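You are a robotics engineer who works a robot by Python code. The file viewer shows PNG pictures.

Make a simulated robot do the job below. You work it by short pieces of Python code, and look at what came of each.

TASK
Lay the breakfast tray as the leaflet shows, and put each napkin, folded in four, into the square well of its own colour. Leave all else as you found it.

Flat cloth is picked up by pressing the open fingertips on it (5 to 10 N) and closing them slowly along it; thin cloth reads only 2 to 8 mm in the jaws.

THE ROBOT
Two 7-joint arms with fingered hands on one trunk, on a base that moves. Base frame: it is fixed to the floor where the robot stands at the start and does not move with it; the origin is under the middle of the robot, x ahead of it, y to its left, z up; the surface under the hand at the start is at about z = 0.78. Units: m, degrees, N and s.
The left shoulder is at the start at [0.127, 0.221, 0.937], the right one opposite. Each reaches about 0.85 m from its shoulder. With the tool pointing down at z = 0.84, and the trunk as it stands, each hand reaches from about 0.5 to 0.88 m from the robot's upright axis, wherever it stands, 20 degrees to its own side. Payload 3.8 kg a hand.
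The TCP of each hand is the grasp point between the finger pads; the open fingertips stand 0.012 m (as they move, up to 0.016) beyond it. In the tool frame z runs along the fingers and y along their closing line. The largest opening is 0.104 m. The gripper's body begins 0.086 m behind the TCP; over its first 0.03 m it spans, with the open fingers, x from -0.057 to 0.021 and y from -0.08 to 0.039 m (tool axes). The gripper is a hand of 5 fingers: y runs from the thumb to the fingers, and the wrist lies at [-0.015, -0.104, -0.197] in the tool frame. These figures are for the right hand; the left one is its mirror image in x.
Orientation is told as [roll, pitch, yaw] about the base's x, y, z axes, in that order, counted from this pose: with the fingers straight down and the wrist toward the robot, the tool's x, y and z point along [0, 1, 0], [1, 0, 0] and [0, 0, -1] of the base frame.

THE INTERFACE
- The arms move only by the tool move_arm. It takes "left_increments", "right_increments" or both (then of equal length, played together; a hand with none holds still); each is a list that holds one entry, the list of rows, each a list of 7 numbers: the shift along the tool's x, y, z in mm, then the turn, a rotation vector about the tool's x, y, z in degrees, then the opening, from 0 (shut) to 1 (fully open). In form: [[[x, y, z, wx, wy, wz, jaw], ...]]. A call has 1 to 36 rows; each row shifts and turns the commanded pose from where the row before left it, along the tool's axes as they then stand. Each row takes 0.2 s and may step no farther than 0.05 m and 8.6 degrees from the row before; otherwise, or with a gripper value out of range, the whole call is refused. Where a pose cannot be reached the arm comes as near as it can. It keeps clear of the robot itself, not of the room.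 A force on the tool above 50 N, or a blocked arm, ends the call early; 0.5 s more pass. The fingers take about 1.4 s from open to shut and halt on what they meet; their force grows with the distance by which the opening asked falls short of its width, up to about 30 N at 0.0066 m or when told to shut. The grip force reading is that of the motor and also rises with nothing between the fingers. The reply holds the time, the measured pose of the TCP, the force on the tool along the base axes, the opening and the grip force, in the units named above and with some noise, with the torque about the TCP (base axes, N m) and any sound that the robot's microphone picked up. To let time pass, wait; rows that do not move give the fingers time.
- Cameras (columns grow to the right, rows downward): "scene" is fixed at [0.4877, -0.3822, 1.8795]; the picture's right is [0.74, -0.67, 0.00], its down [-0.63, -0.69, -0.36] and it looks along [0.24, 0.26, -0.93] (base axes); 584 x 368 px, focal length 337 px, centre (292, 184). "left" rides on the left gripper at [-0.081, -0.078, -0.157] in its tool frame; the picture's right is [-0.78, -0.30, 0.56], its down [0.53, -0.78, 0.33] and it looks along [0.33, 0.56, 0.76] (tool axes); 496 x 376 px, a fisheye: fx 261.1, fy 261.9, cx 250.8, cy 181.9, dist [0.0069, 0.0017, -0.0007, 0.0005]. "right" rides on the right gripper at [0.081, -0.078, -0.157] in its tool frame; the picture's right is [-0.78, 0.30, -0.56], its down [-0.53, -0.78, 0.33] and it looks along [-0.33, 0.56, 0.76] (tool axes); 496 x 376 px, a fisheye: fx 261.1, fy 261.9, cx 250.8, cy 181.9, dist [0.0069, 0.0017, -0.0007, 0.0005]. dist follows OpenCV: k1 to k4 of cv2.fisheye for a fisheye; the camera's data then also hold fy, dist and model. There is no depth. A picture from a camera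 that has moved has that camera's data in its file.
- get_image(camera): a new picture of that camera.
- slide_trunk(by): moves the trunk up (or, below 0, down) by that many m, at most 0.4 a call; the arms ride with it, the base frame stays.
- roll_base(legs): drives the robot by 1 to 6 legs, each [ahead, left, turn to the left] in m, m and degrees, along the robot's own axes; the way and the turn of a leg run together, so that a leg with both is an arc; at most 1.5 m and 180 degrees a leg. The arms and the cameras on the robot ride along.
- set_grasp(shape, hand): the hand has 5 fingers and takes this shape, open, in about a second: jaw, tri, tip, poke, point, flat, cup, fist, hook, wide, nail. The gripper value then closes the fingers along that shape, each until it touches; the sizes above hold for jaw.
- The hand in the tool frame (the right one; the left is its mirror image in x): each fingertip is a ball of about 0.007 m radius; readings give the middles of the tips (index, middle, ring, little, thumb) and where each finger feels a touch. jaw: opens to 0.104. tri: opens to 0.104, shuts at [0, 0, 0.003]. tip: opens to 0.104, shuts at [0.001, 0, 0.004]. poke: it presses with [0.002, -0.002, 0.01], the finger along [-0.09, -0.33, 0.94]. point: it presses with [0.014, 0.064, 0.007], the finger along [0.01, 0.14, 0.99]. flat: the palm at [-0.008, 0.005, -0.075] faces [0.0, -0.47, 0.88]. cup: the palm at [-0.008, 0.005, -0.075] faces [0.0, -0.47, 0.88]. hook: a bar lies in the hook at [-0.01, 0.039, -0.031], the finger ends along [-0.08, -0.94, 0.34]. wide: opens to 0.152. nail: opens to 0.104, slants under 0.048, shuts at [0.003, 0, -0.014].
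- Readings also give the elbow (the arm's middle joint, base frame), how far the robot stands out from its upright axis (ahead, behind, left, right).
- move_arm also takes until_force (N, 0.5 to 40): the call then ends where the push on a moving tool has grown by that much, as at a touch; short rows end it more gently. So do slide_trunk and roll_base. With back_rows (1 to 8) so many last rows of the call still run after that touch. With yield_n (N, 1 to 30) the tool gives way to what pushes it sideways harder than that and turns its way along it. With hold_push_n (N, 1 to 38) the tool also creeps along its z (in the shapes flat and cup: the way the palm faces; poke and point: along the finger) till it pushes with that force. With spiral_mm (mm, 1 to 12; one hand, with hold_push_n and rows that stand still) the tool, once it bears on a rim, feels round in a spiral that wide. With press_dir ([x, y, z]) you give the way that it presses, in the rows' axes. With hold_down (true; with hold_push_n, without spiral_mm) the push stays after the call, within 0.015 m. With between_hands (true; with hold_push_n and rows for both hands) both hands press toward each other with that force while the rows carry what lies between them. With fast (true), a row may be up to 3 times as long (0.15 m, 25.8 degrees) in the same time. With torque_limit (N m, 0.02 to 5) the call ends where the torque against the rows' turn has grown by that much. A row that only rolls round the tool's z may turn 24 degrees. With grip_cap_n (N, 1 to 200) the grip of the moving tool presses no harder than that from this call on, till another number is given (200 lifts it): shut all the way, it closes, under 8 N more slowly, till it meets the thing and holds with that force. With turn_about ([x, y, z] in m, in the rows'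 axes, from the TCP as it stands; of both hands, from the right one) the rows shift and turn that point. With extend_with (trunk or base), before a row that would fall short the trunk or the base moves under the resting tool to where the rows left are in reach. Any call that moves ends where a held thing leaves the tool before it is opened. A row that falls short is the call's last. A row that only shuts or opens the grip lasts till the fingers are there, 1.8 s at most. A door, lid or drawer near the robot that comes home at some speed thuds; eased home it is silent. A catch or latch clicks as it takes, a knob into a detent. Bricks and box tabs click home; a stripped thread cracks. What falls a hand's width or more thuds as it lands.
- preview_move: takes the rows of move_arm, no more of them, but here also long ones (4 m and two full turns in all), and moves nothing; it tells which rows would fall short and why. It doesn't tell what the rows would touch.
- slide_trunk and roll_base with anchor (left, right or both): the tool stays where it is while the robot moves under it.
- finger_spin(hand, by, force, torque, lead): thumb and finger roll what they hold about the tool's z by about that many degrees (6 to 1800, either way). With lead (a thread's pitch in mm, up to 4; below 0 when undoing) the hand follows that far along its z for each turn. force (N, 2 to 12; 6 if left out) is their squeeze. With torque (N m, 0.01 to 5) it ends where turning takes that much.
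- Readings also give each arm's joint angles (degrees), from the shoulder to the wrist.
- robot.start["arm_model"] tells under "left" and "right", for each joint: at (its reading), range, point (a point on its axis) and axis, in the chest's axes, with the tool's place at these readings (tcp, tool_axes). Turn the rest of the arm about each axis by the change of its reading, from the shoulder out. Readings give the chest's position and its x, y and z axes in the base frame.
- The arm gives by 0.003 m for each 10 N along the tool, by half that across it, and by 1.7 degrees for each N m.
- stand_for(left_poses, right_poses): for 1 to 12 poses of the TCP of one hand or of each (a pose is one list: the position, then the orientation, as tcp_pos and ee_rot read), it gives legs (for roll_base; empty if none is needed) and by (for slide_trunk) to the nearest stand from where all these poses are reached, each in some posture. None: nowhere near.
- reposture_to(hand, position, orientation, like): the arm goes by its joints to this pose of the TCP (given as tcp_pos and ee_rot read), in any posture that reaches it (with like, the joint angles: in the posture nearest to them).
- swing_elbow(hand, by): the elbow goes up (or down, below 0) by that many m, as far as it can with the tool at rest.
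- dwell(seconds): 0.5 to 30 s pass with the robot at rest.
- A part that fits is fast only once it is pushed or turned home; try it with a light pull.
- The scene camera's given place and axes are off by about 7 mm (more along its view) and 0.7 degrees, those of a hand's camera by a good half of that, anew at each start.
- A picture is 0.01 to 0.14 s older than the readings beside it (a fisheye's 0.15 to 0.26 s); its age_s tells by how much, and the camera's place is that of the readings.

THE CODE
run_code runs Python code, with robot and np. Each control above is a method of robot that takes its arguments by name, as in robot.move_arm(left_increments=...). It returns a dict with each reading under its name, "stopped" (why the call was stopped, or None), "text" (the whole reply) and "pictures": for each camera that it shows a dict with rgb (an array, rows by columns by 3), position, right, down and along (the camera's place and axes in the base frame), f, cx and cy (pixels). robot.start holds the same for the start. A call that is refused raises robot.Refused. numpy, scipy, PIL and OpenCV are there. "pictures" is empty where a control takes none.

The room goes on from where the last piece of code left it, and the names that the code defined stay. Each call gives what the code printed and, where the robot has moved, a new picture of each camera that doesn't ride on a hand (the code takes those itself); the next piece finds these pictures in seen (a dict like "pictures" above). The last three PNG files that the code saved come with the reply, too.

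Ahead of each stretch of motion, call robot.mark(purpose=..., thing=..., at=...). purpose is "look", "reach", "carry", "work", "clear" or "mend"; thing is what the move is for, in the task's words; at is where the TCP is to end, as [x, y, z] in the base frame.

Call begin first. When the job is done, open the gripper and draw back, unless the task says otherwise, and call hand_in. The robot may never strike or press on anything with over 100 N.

Request:
begin()

```text
The code runs in /workdir/runs/start0.
time: 0.0
left_tcp_pos: [0.443, 0.3092, 1.0213]
left_ee_rot: [0.1, 0.0, 0.0]
left_force: [-0.3, 0.1, -1.9]
left_torque: [-0.02, -0.03, 0.02]
left_finger_gap: 0.1038
left_grip_force: 0.1
left_shape: jaw
left_fingertips: [[-0.0057, 0.0577, 0.0027], [0.0117, 0.059, 0.0032], [0.0282, 0.0599, 0.0001], [0.0432, 0.0565, -0.0192], [-0.0007, -0.059, 0.0017]]
left_joint angles: [113.4, 72.9, -30.1, 118.8, 91.6, -115.2, 40.6]
left_elbow: [0.2264, 0.497, 0.9582]
right_tcp_pos: [0.4655, -0.0384, 1.0441]
right_ee_rot: [0.0, 0.1, 0.1]
right_force: [0.1, 0.3, 0.0]
right_torque: [0.0, 0.0, -0.01]
right_finger_gap: 0.1035
right_grip_force: 0.0
right_shape: jaw
right_fingertips: [[0.0065, 0.0575, 0.0028], [-0.0115, 0.0591, 0.0034], [-0.0277, 0.0592, 0.0003], [-0.044, 0.0568, -0.0183], [-0.0003, -0.0592, 0.0026]]
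right_joint angles: [141.0, 27.8, -61.4, 106.5, -92.7, 115.2, -104.2]
right_elbow: [0.3597, -0.3339, 1.0695]
trunk travel left (down, up): [-0.05, 0.406]
robot x, y, heading: [0.0029, -0.0, -0.4]
stands out: [0.542, 0.316, 0.571, 0.405]
chest position: [0.0899, -0.0002, 0.953]
chest axes: [[0.9097, 0.0, -0.4153], [0.0, 1.0, -0.0001], [0.4153, 0.0001, 0.9097]]
at 0 s; pictures: scene
```

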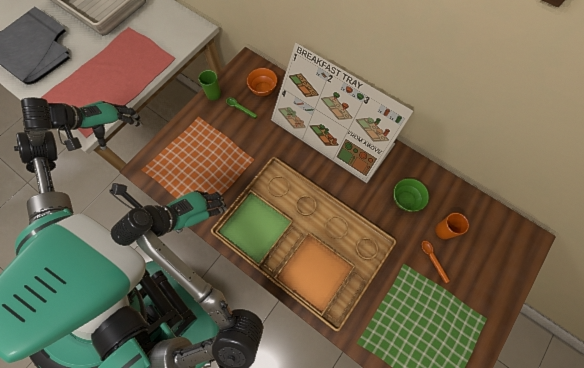

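```python
from PIL import Image
import cv2, json
print(robot.start.keys())
print({k:v for k,v in robot.start.items() if k not in('pictures','text')})
def save(a,name,s=1,box=None):
    im=Image.fromarray(a)
    if box: im=im.crop(box)
    if s!=1: im=im.resize((int(im.width*s),int(im.height*s)),Image.BICUBIC)
    im.save(name)
P={}
for c in ['scene','left','right']:
    r=robot.get_image(camera=c)
    P[c]=r['pictures'][c]
    print({k:v for k,v in P[c].items() if k!='rgb'})
save(P['scene']['rgb'],'s.png',3)
save(P['left']['rgb'],'l.png',2)
save(P['right']['rgb'],'r.png',2)
```

```text
dict_keys(['stopped', 'text', 'time', 'left_tcp_pos', 'left_ee_rot', 'left_force', 'left_torque', 'left_finger_gap', 'left_grip_force', 'left_shape', 'left_fingertips', 'left_joint angles', 'left_elbow', 'right_tcp_pos', 'right_ee_rot', 'right_force', 'right_torque', 'right_finger_gap', 'right_grip_force', 'right_shape', 'right_fingertips', 'right_joint angles', 'right_elbow', 'trunk travel left (down, up)', 'robot x, y, heading', 'stands out', 'chest position', 'chest axes', 'pictures', 'arm_model'])
{'stopped': None, 'time': 0.0, 'left_tcp_pos': [0.443, 0.3092, 1.0213], 'left_ee_rot': [0.1, 0.0, 0.0], 'left_force': [-0.3, 0.1, -1.9], 'left_torque': [-0.02, -0.03, 0.02], 'left_finger_gap': 0.1038, 'left_grip_force': 0.1, 'left_shape': 'jaw', 'left_fingertips': [[-0.0057, 0.0577, 0.0027], [0.0117, 0.059, 0.0032], [0.0282, 0.0599, 0.0001], [0.0432, 0.0565, -0.0192], [-0.0007, -0.059, 0.0017]], 'left_joint angles': [113.4, 72.9, -30.1, 118.8, 91.6, -115.2, 40.6], 'left_elbow': [0.2264, 0.497, 0.9582], 'right_tcp_pos': [0.4655, -0.0384, 1.0441], 'right_ee_rot': [0.0, 0.1, 0.1], 'right_force': [0.1, 0.3, 0.0], 'right_torque': [0.0, 0.0, -0.01], 'right_finger_gap': 0.1035, 'right_grip_force':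 0.0, 'right_shape': 'jaw', 'right_fingertips': [[0.0065, 0.0575, 0.0028], [-0.0115, 0.0591, 0.0034], [-0.0277, 0.0592, 0.0003], [-0.044, 0.0568, -0.0183], [-0.0003, -0.0592, 0.0026]], 'right_joint angles': [141.0, 27.8, -61.4, 106.5, -92.7, 115.2, -104.2], 'right_elbow': [0.3597, -0.3339, 1.0695], 'trunk travel left (down, up)': [-0.05, 0.406], 'robot x, y, heading': [0.0029, -0.0, -0.4], 'stands out': [0.542, 0.316, 0.571, 0.405], 'chest position': [0.0899, -0.0002, 0.953], 'chest axes': [[0.9097, 0.0, -0.4153], [0.0, 1.0, -0.0001], [0.4153, 0.0001, 0.9097]], 'arm_model': {'left': {'at': [113.39, 72.86, -30.07, 118.76, 91.63, -115.17, 40.62], 'range': [[-66.0, 170.0], [-23.0, 147.0], [-147.0, 147.0], [2.0, 144.0], [-164.0, 164.0], [-115.0, 115.0], [-172.0, 172.0]], 'point': [[0.0396, 0.152, 0.0001], [0.0396, 0.221, 0.0002], [0.0633, 0.3047, 0.0104], [0.1214, 0.4957, 0.0635], [0.1249, 0.4565, 0.1652], [0.1146, 0.3251, 0.3451], [0.1629, 0.3251, 0.3189]], 'axis': [[0.0, -1.0, -0.0001], [-0.3972, -0.0001, 0.9177], [-0.2704, -0.9556, -0.1171], [0.958, -0.255, -0.1314], [0.0462, 0.5893, -0.8066], [-0.3102, -0.7591, -0.5723], [-0.8791, -0.0002, 0.4767]], 'slides': [False, False, False, False, False, False, False], 'tcp': [0.2915, 0.3102, 0.209], 'tool_axes': [[-0.0002, 1.0, 0.0001], [0.9097, 0.0001, 0.4152], [0.4152, 0.0002, -0.9097]]}, 'right': {'at': [140.97, 27.81, -61.41, 106.52, -92.7, 115.16, -104.24], 'range': [[-66.0, 170.0], [-23.0, 147.0], [-147.0, 147.0], [2.0, 144.0], [-164.0, 164.0], [-115.0, 115.0], [-172.0, 172.0]], 'point': [[0.0396, -0.1522, 0.0001], [0.0396, -0.2212, 0.0001], [0.0884, -0.262, 0.0603], [0.1988, -0.3344, 0.2191], [0.1855, -0.2491, 0.2857], [0.1258, -0.0534, 0.3746], [0.1742, -0.0534, 0.3483]], 'axis': [[0.0, -1.0, -0.0001], [0.777, 0.0001, -0.6294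], [0.5568, -0.4665, 0.6873], [-0.8228, -0.4234, 0.3792], [-0.2677, 0.8772, 0.3985], [-0.462, 0.2461, -0.852], [0.8791, 0.0002, -0.4767]], 'slides': [False, False, False, False, False, False, False], 'tcp': [0.3027, -0.0384, 0.2385], 'tool_axes': [[-0.0002, 1.0, 0.0001], [0.9097, 0.0001, 0.4152], [0.4152, 0.0002, -0.9097]]}}}
{'position': array([ 0.4877, -0.3822,  1.8795]), 'right': array([ 0.739 , -0.6737,  0.    ]), 'down': array([-0.6289, -0.69  , -0.3584]), 'along': array([ 0.2414,  0.2648, -0.9336]), 'f': 337.3, 'cx': 292.0, 'cy': 184.0, 'age_s': 0.014}
{'position': array([0.3658, 0.2288, 1.1797]), 'right': array([-0.2963, -0.7762, -0.5564]), 'down': array([-0.777 ,  0.5347, -0.3322]), 'along': array([ 0.5555,  0.3339, -0.7616]), 'f': 261.1, 'cx': 250.8, 'cy': 181.9, 'fy': 261.9, 'dist': array([ 0.0069,  0.0017, -0.0007,  0.0005]), 'model': 'fisheye', 'age_s': 0.221}
{'position': array([0.3887, 0.0426, 1.2013]), 'right': array([ 0.295 , -0.7755,  0.5582]), 'down': array([-0.7772, -0.5346, -0.3318]), 'along': array([ 0.5558, -0.3359, -0.7605]), 'f': 261.1, 'cx': 250.8, 'cy': 181.9, 'fy': 261.9, 'dist': array([ 0.0069,  0.0017, -0.0007,  0.0005]), 'model': 'fisheye', 'age_s': 0.227}
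at 0 s; pictures: s.png, l.png, r.png
```

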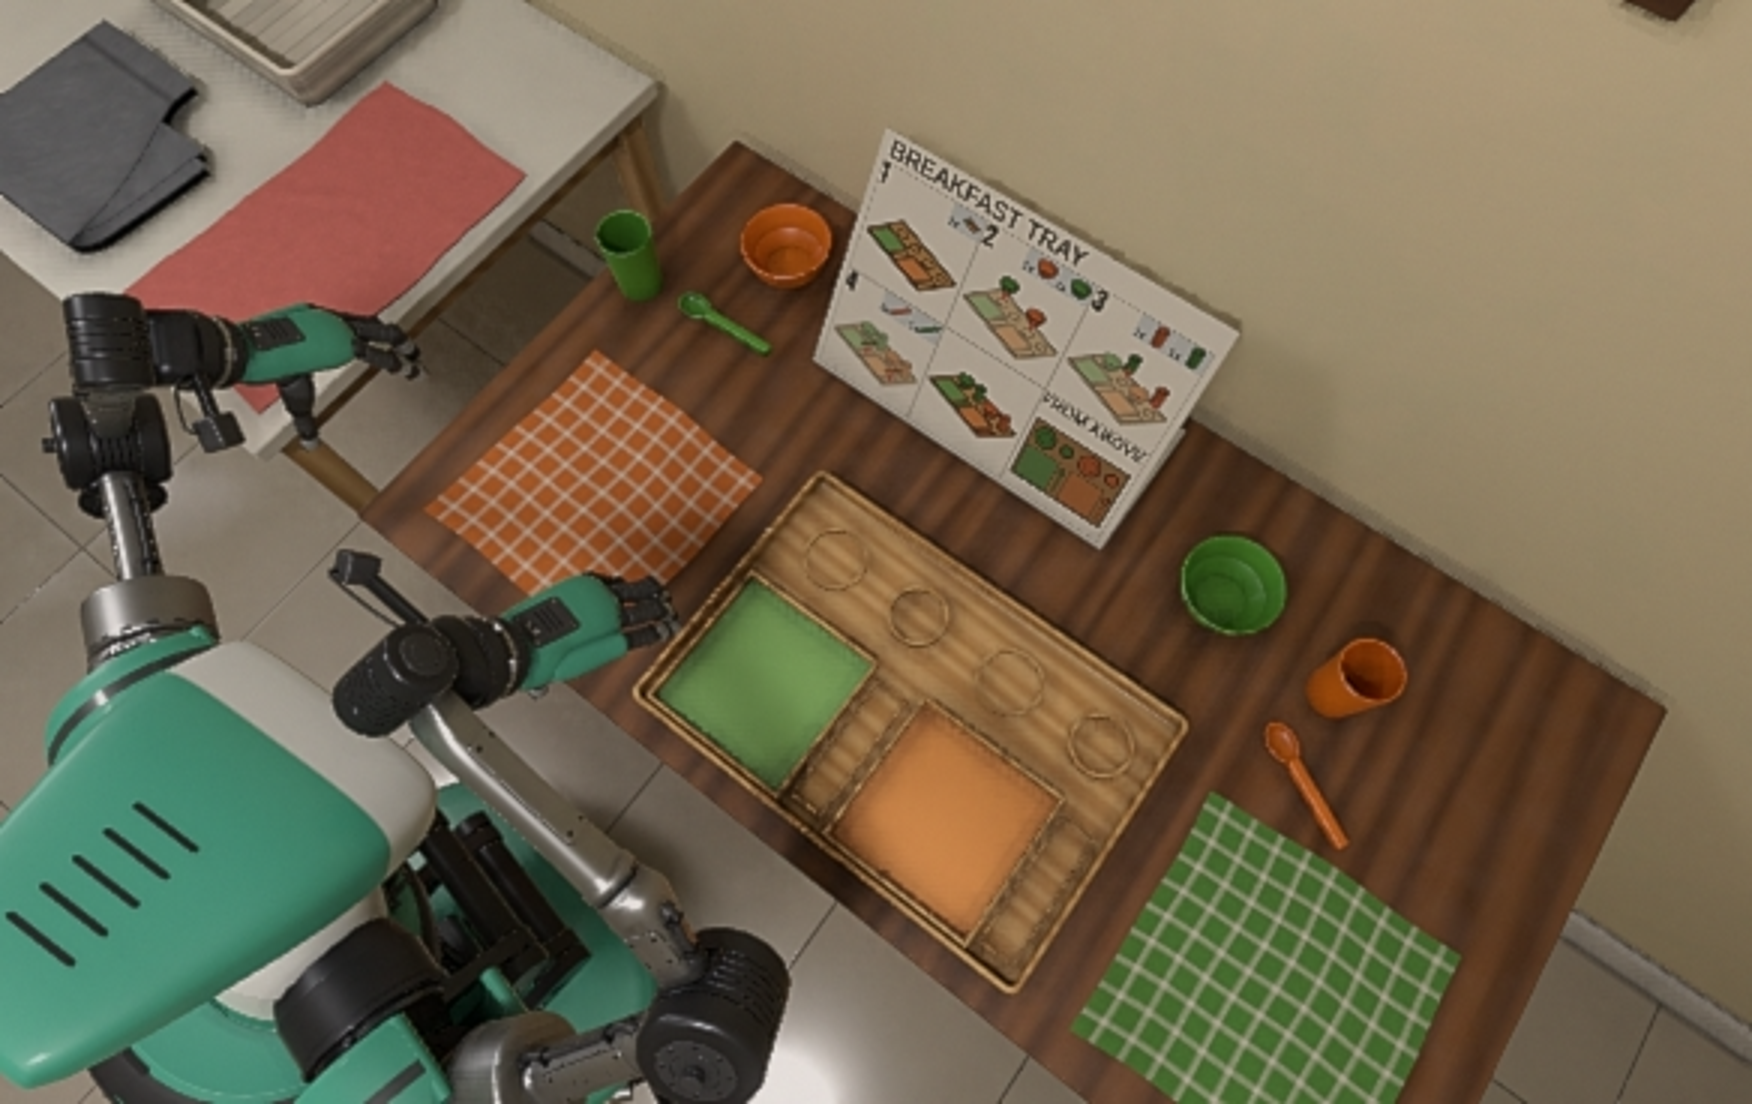

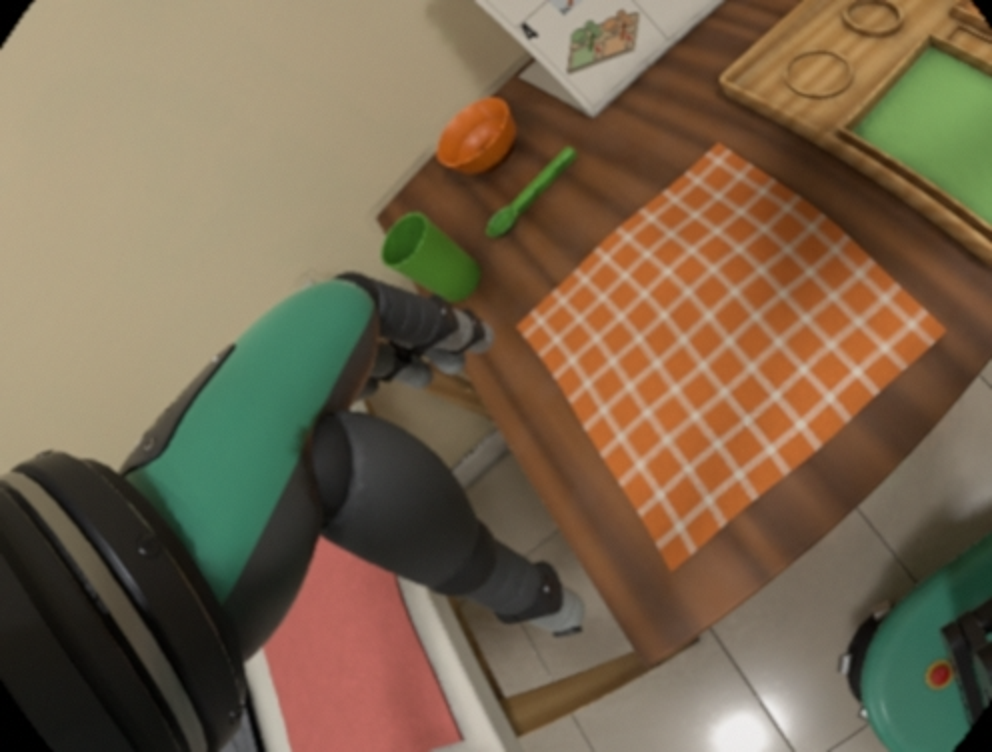

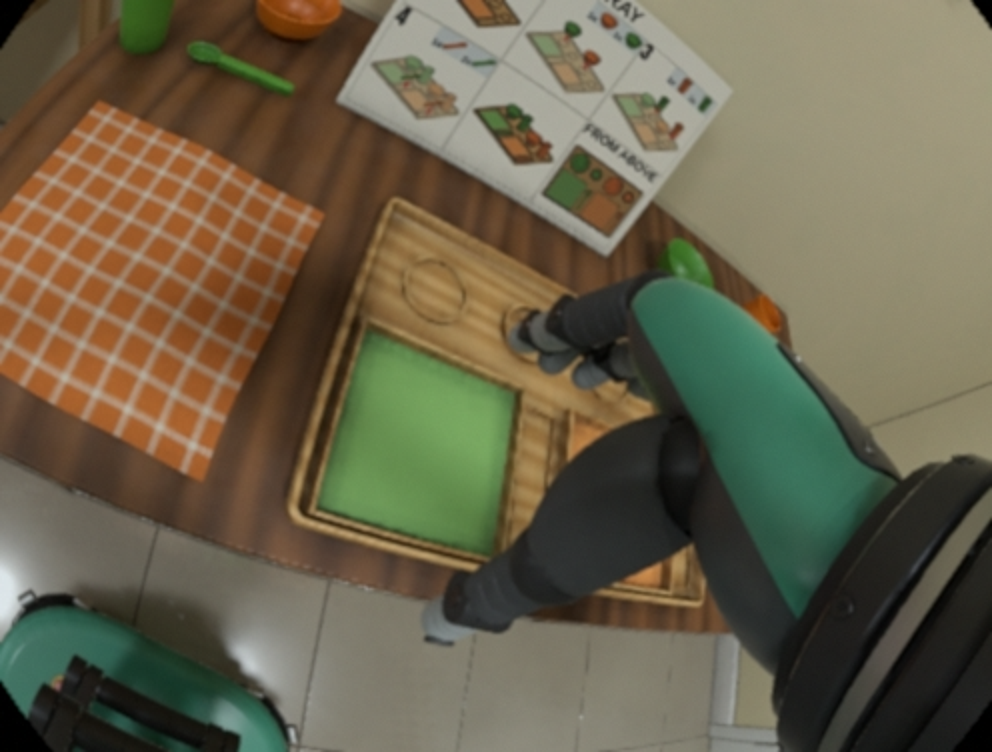

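```python
def avg(c,n=6):
    ps=[robot.get_image(camera=c)['pictures'][c] for i in range(n)]
    p=dict(ps[-1]); p['rgb']=np.mean([q['rgb'].astype(float) for q in ps],0).round().astype(np.uint8)
    return p
S0=avg('scene',10); R0=avg('right',8); L0=avg('left',8)
src=np.float32([[886,128],[1241,333],[1100,548],[813,360]])/3
dst=np.float32([[0,0],[1400,0],[1400,1000],[0,1000]])
H=cv2.getPerspectiveTransform(src-0.33,dst)
save(cv2.warpPerspective(S0['rgb'],H,(1400,1000),flags=cv2.INTER_LANCZOS4),'a.png')
save(R0['rgb'],'b.png',7,(160,0,380,135))
save(S0['rgb'],'c.png',6,(195,140,415,345))
```

```text
at 0 s; pictures: a.png, b.png, c.png
```

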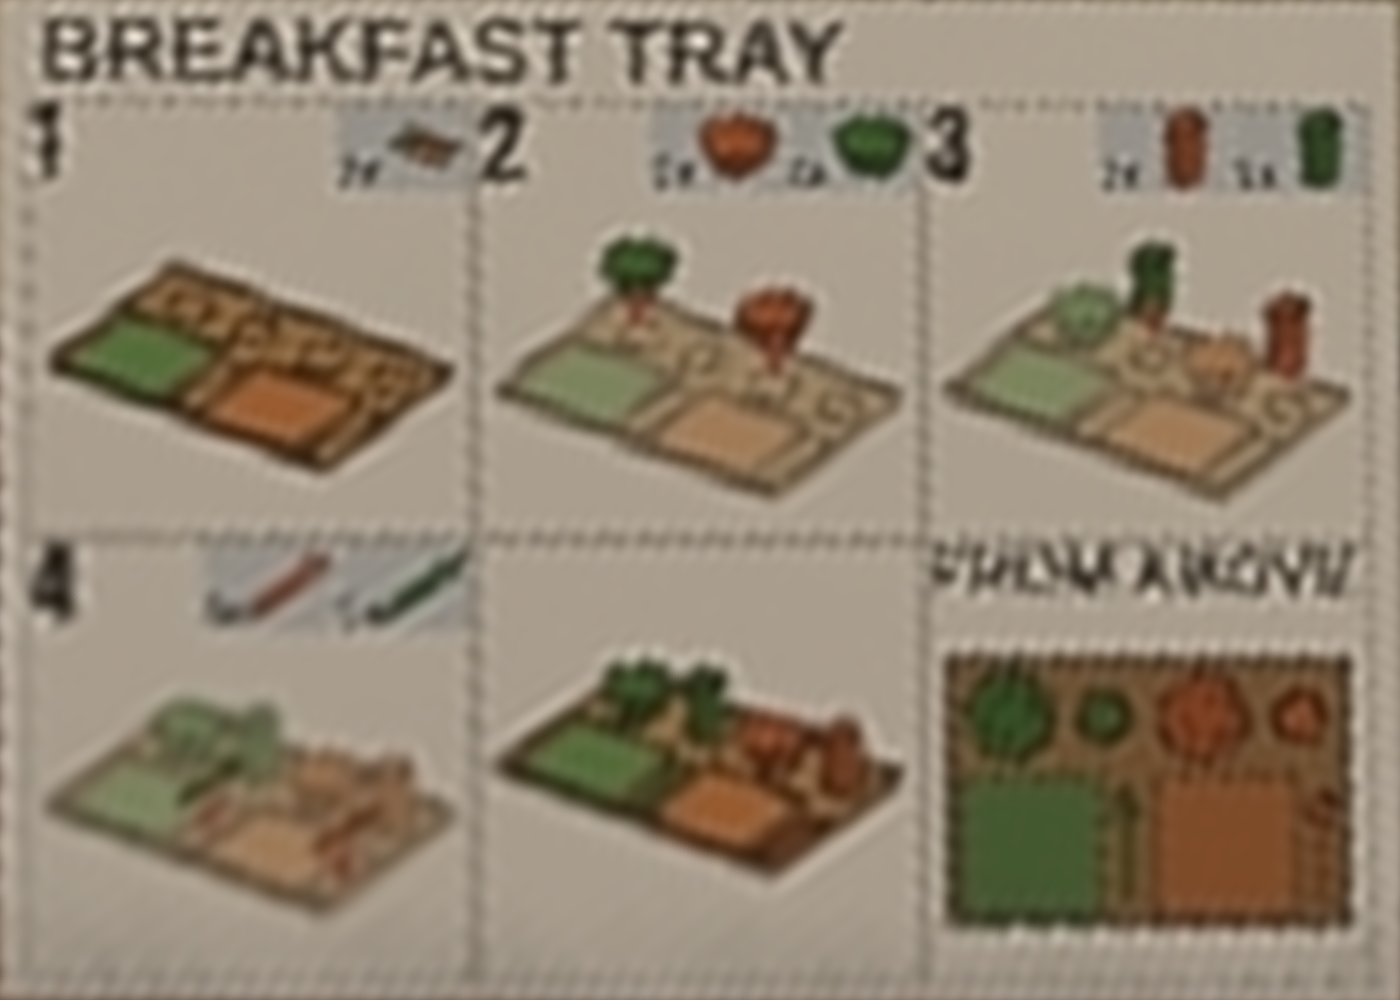

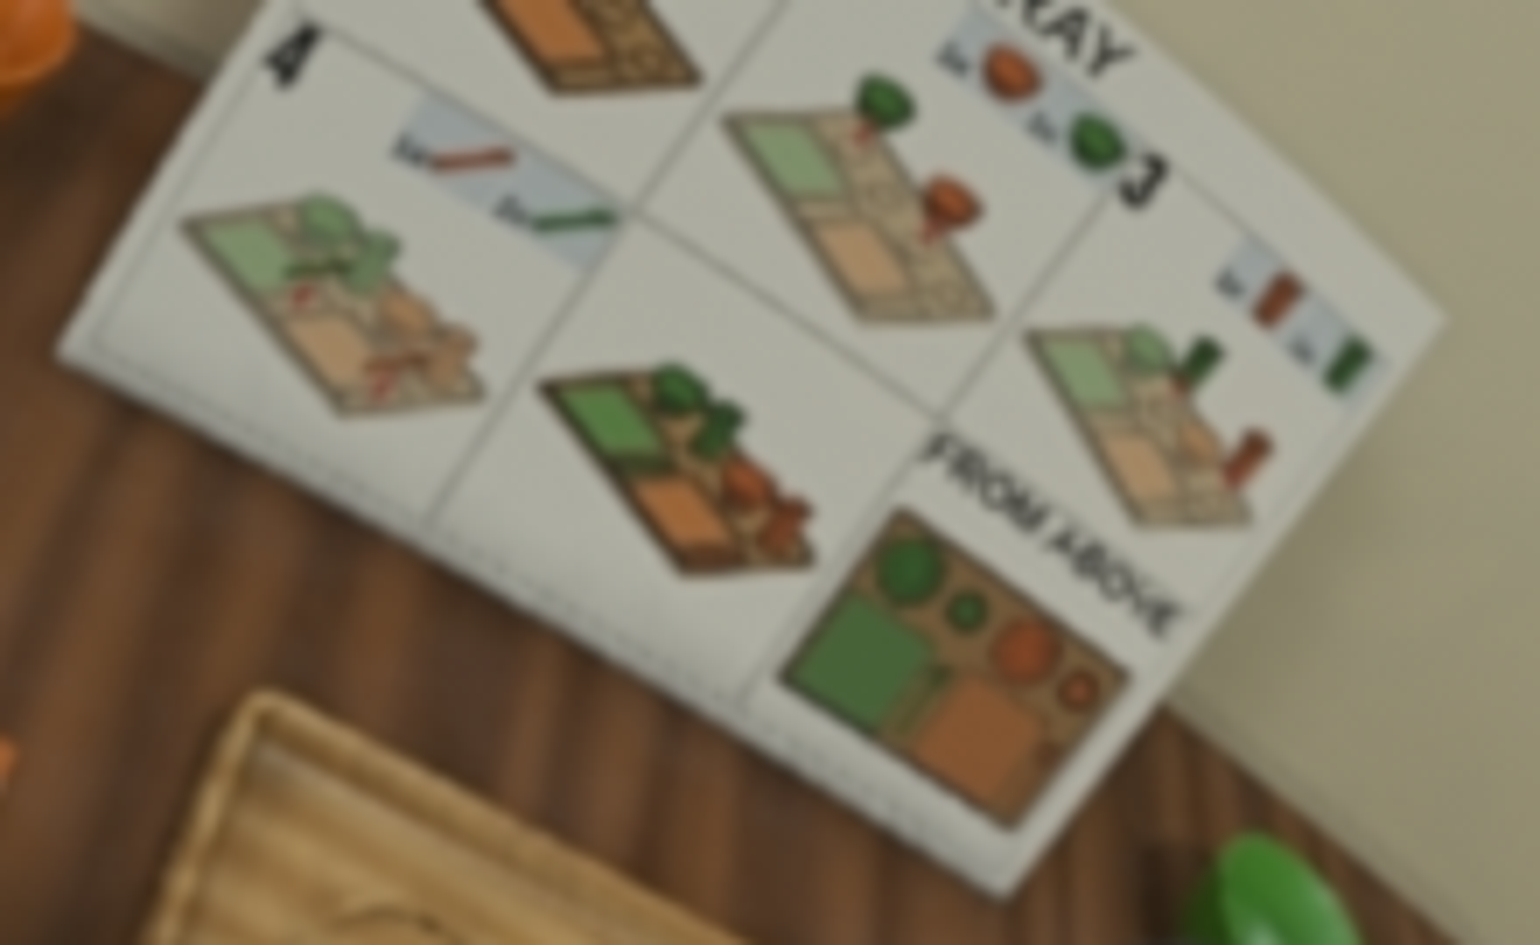

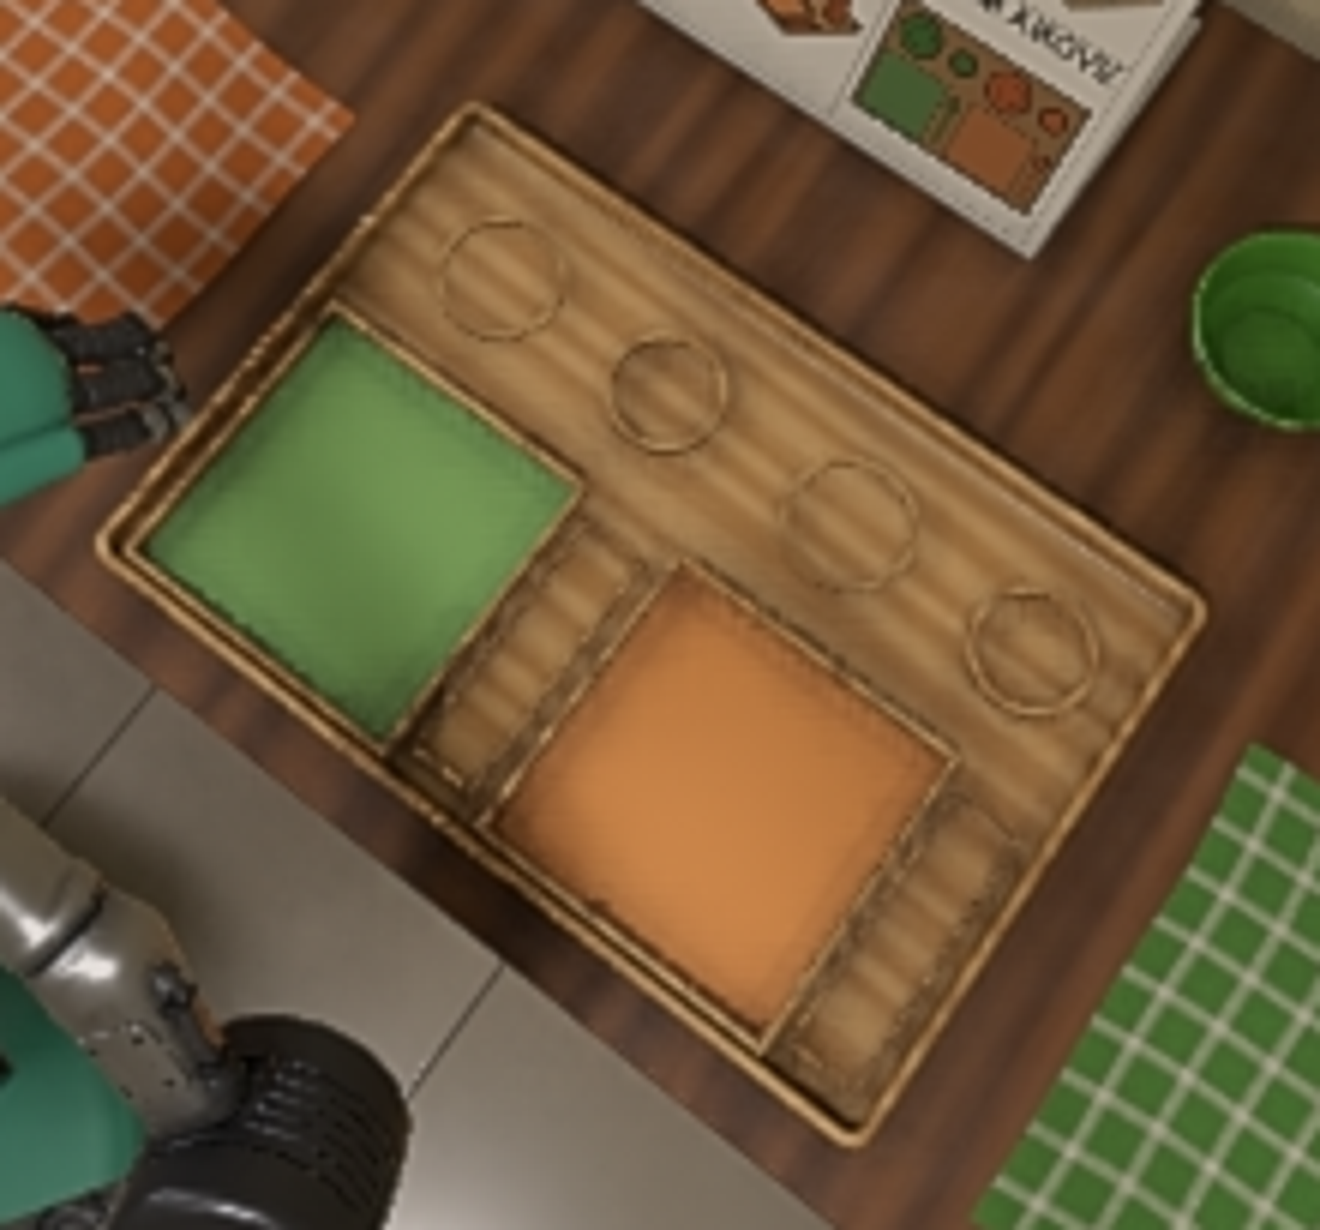

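```python
from scipy.spatial.transform import Rotation as Rot
from scipy.optimize import least_squares
from PIL import ImageDraw
def proj(p,X):
    X=np.asarray(X,float); d=X-p['position']
    x=d@p['right']; y=d@p['down']; z=d@p['along']
    if p.get('model')=='fisheye':
        r=np.hypot(x,y)+1e-12; th=np.arctan2(r,z); k=p['dist']
        td=th*(1+k[0]*th**2+k[1]*th**4+k[2]*th**6+k[3]*th**8)
        return np.stack([p['cx']+p['f']*td*x/r,p['cy']+p['fy']*td*y/r],-1)
    return np.stack([p['cx']+p['f']*x/z,p['cy']+p['f']*y/z],-1)
def ray(p,u,v):
    if p.get('model')=='fisheye':
        a=(u-p['cx'])/p['f']; b=(v-p['cy'])/p['fy']; td=np.hypot(a,b)+1e-12; th=td;k=p['dist']
        for i in range(10): th=td/(1+k[0]*th**2+k[1]*th**4+k[2]*th**6+k[3]*th**8)
        d=np.sin(th)*(a/td*p['right']+b/td*p['down'])+np.cos(th)*p['along']
    else:
        d=(u-p['cx'])/p['f']*p['right']+(v-p['cy'])/p['f']*p['down']+p['along']
    return d/np.linalg.norm(d)
def onz(p,u,v,z):
    d=ray(p,u,v); return p['position']+d*(z-p['position'][2])/d[2]
def tri(obs):
    A=np.zeros((3,3));b=np.zeros(3)
    for p,u,v in obs:
        d=ray(p,u,v);M=np.eye(3)-np.outer(d,d);A+=M;b+=M@p['position']
    X=np.linalg.solve(A,b)
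    return X,[np.round(proj(p,X)-[u,v],1) for p,u,v in obs]
def top(p,z,x0,x1,y0,y1,res=0.001,name=None,grid=0.05,marks=()):
    # picture: up = +x, left = +y
    xs=np.arange(x1,x0,-res); ys=np.arange(y1,y0,-res)
    X=np.stack([np.repeat(xs[:,None],len(ys),1),np.repeat(ys[None],len(xs),0),np.full((len(xs),len(ys)),z)],-1)
    uv=proj(p,X).astype(np.float32)
    a=cv2.remap(p['rgb'],uv[...,0]-OFF,uv[...,1]-OFF,cv2.INTER_CUBIC)
    im=Image.fromarray(a); d=ImageDraw.Draw(im,'RGBA')
    if grid:
        for gx in np.arange(np.ceil(x0/grid)*grid,x1,grid):
            r=(x1-gx)/res; d.line([(0,r),(im.width,r)],fill=(255,255,255,60)); d.text((2,r),'%.2f'%gx,fill=(255,255,0,255))
        for gy in np.arange(np.ceil(y0/grid)*grid,y1,grid):
            c=(y1-gy)/res; d.line([(c,0),(c,im.height)],fill=(255,255,255,60)); d.text((c+2,2),'%.2f'%gy,fill=(255,255,0,255))
    for m in marks:
        r=(x1-m[0])/res;c=(y1-m[1])/res
        if len(m)>2: q=m[2]/res; d.ellipse([c-q,r-q,c+q,r+q],outline=(0,255,255,255))
        d.line([(c-5,r),(c+5,r)],fill=(0,255,255,255));d.line([(c,r-5),(c,r+5)],fill=(0,255,255,255))
    if name: im.save(name)
    return im
OFF=0.0
top(S0,0.78,0.3,1.15,-0.85,0.65,0.001,'a.png')
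top(L0,0.78,0.3,1.15,-0.3,0.65,0.001,'b.png')
top(R0,0.78,0.3,1.15,-0.85,0.65,0.001,'c.png')
```

```text
at 0 s; pictures: a.png, b.png, c.png
```

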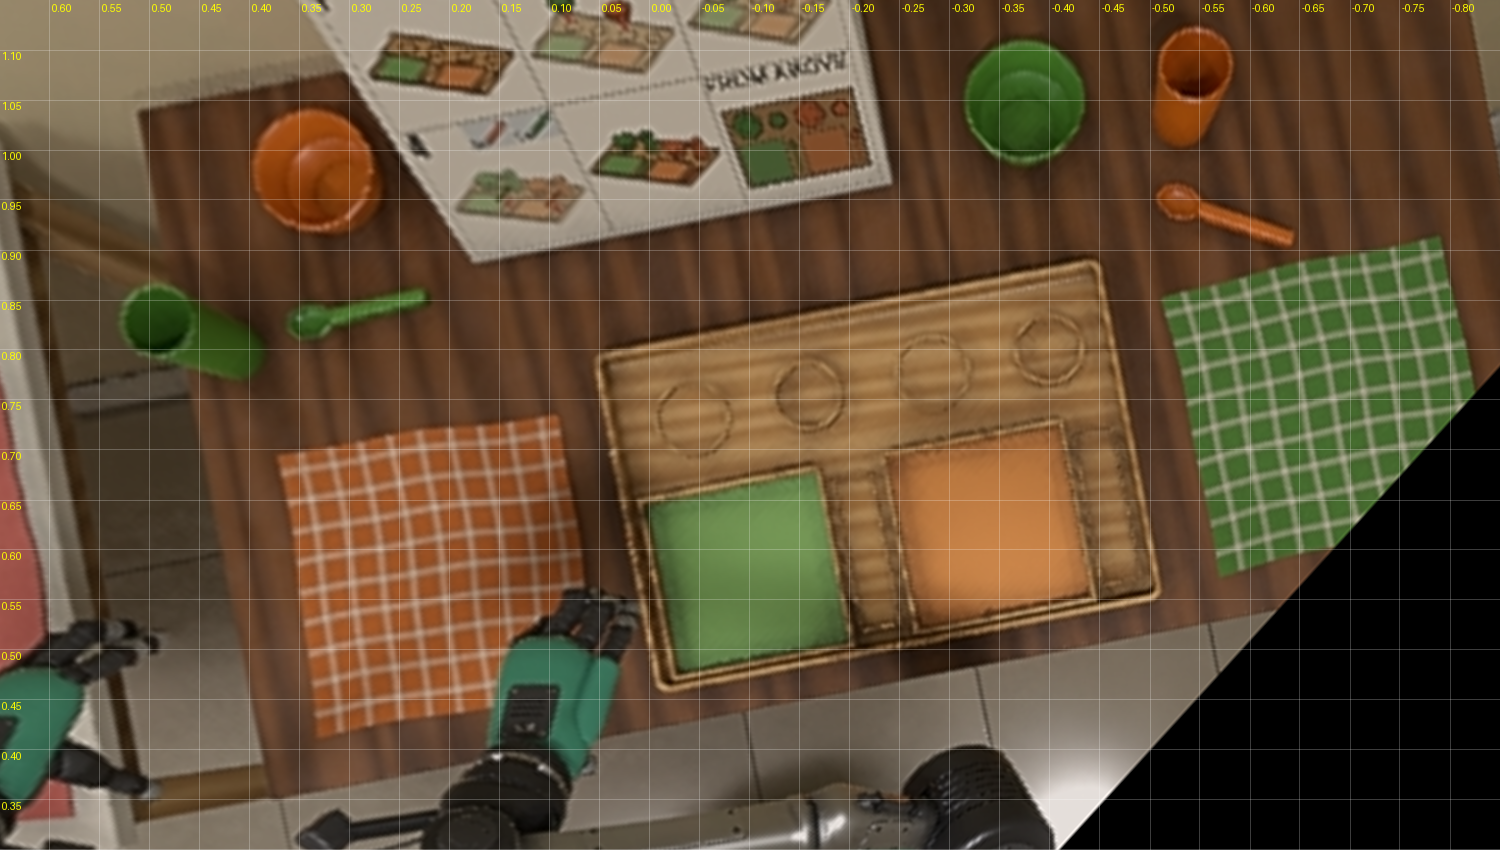

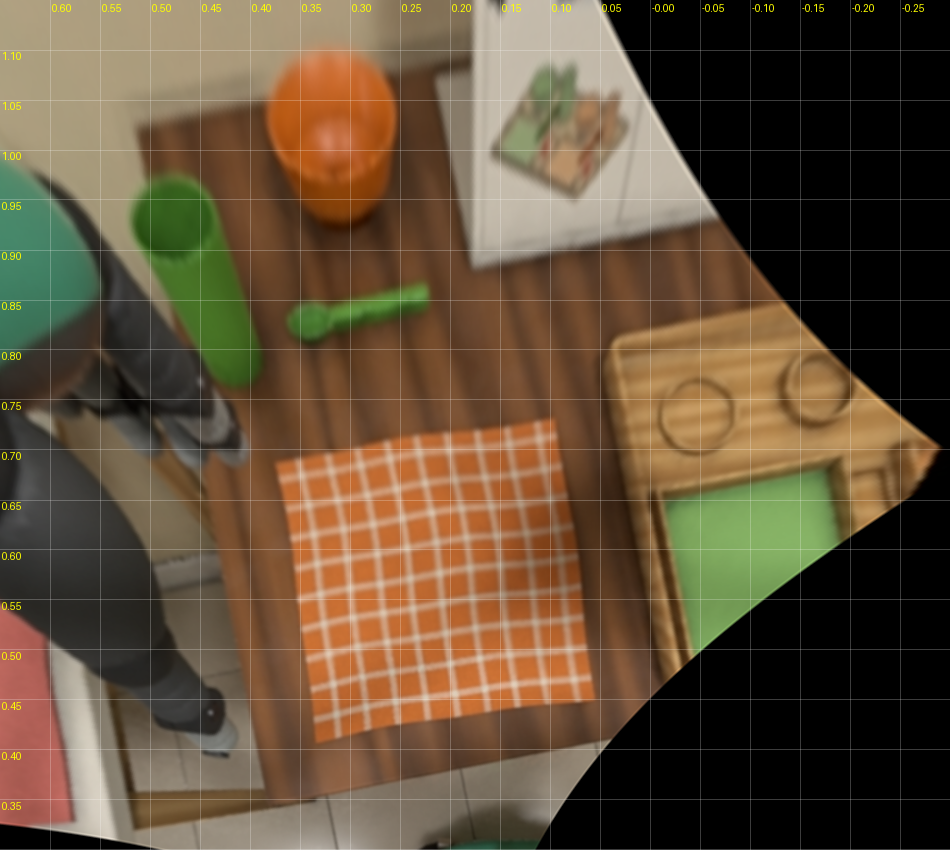

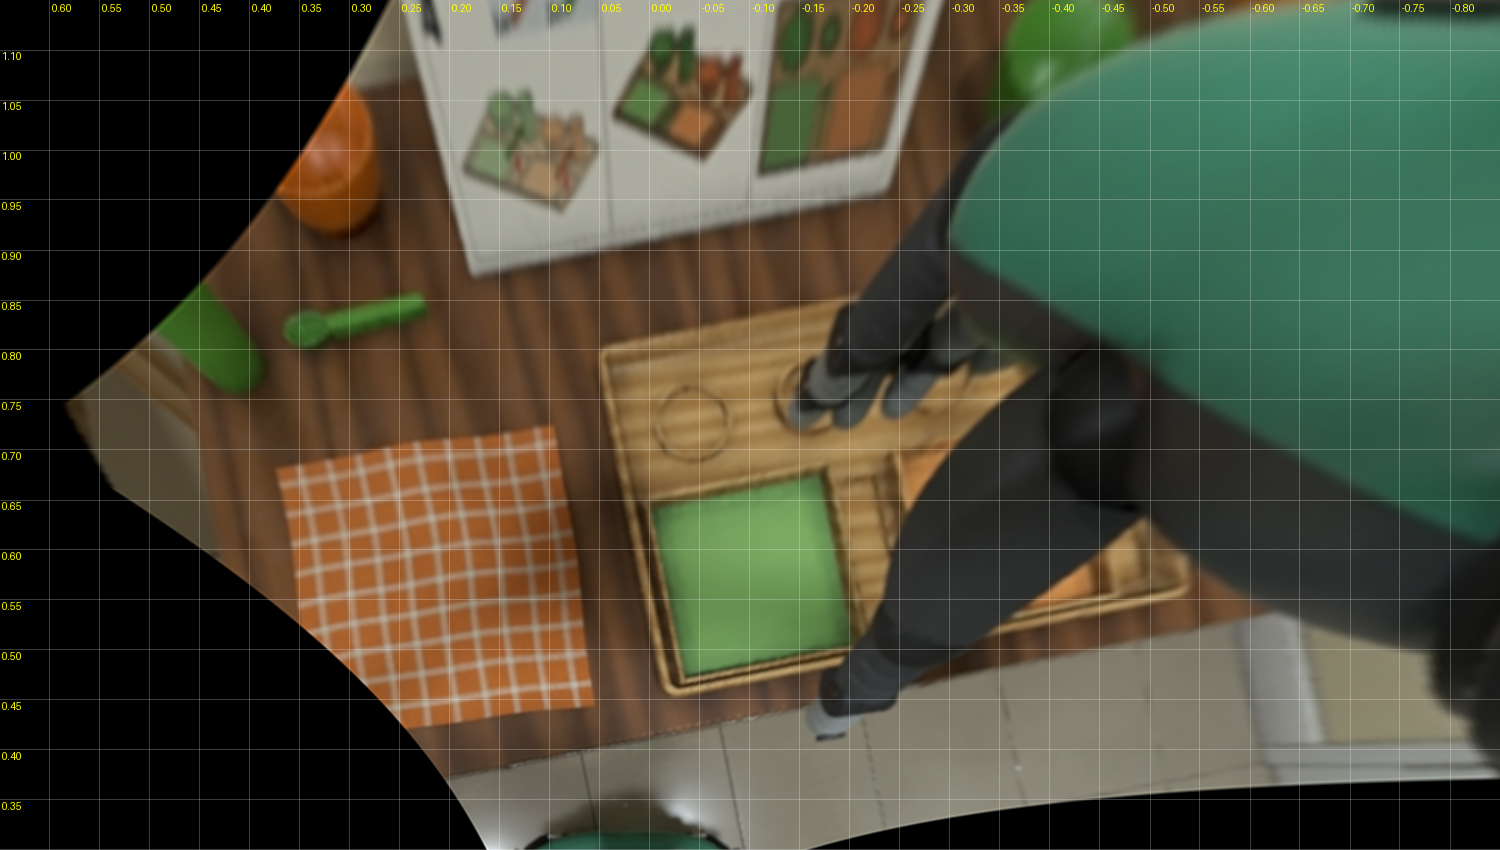

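```python
def sheet(items,name,cols=3):
    ims=[]
    for p,X,half,s in items:
        u,v=proj(p,X); b=(int(u-half),int(v-half),int(u+half),int(v+half))
        im=Image.fromarray(p['rgb']).crop(b); im=im.resize((im.width*s,im.height*s),Image.BICUBIC)
        ImageDraw.Draw(im).text((2,2),str(b[:2])+' x%d'%s,fill=(255,255,0)); ims.append(im)
    w=max(i.width for i in ims);h=max(i.height for i in ims)
    o=Image.new('RGB',(w*cols,h*((len(ims)+cols-1)//cols)))
    for k,i in enumerate(ims): o.paste(i,((k%cols)*w,(k//cols)*h))
    o.save(name)
sheet([(S0,[1.03,-.372,.8],25,10),(S0,[1.03,-.53,.83],25,10),(S0,[.93,-.57,.78],25,10),(S0,[.955,.305,.8],25,10),(S0,[.79,.415,.83],25,10),(S0,[.84,.29,.78],25,10)],'a.png')
sheet([(L0,[.955,.305,.8],32,8),(L0,[.79,.415,.83],32,8),(L0,[.84,.29,.78],32,8),(L0,[.73,-.045,.78],32,8),(R0,[.73,-.045,.78],32,8),(R0,[.84,.29,.78],32,8)],'b.png')
sheet([(L0,[.443+.058,.309,1.02],50,7),(L0,[.443-.059,.309,1.02],50,7),(R0,[.4655+.058,-.04,1.04],50,7),(R0,[.4655-.059,-.04,1.04],50,7)],'c.png',2)
```

```text
at 0 s; pictures: a.png, b.png, c.png
```

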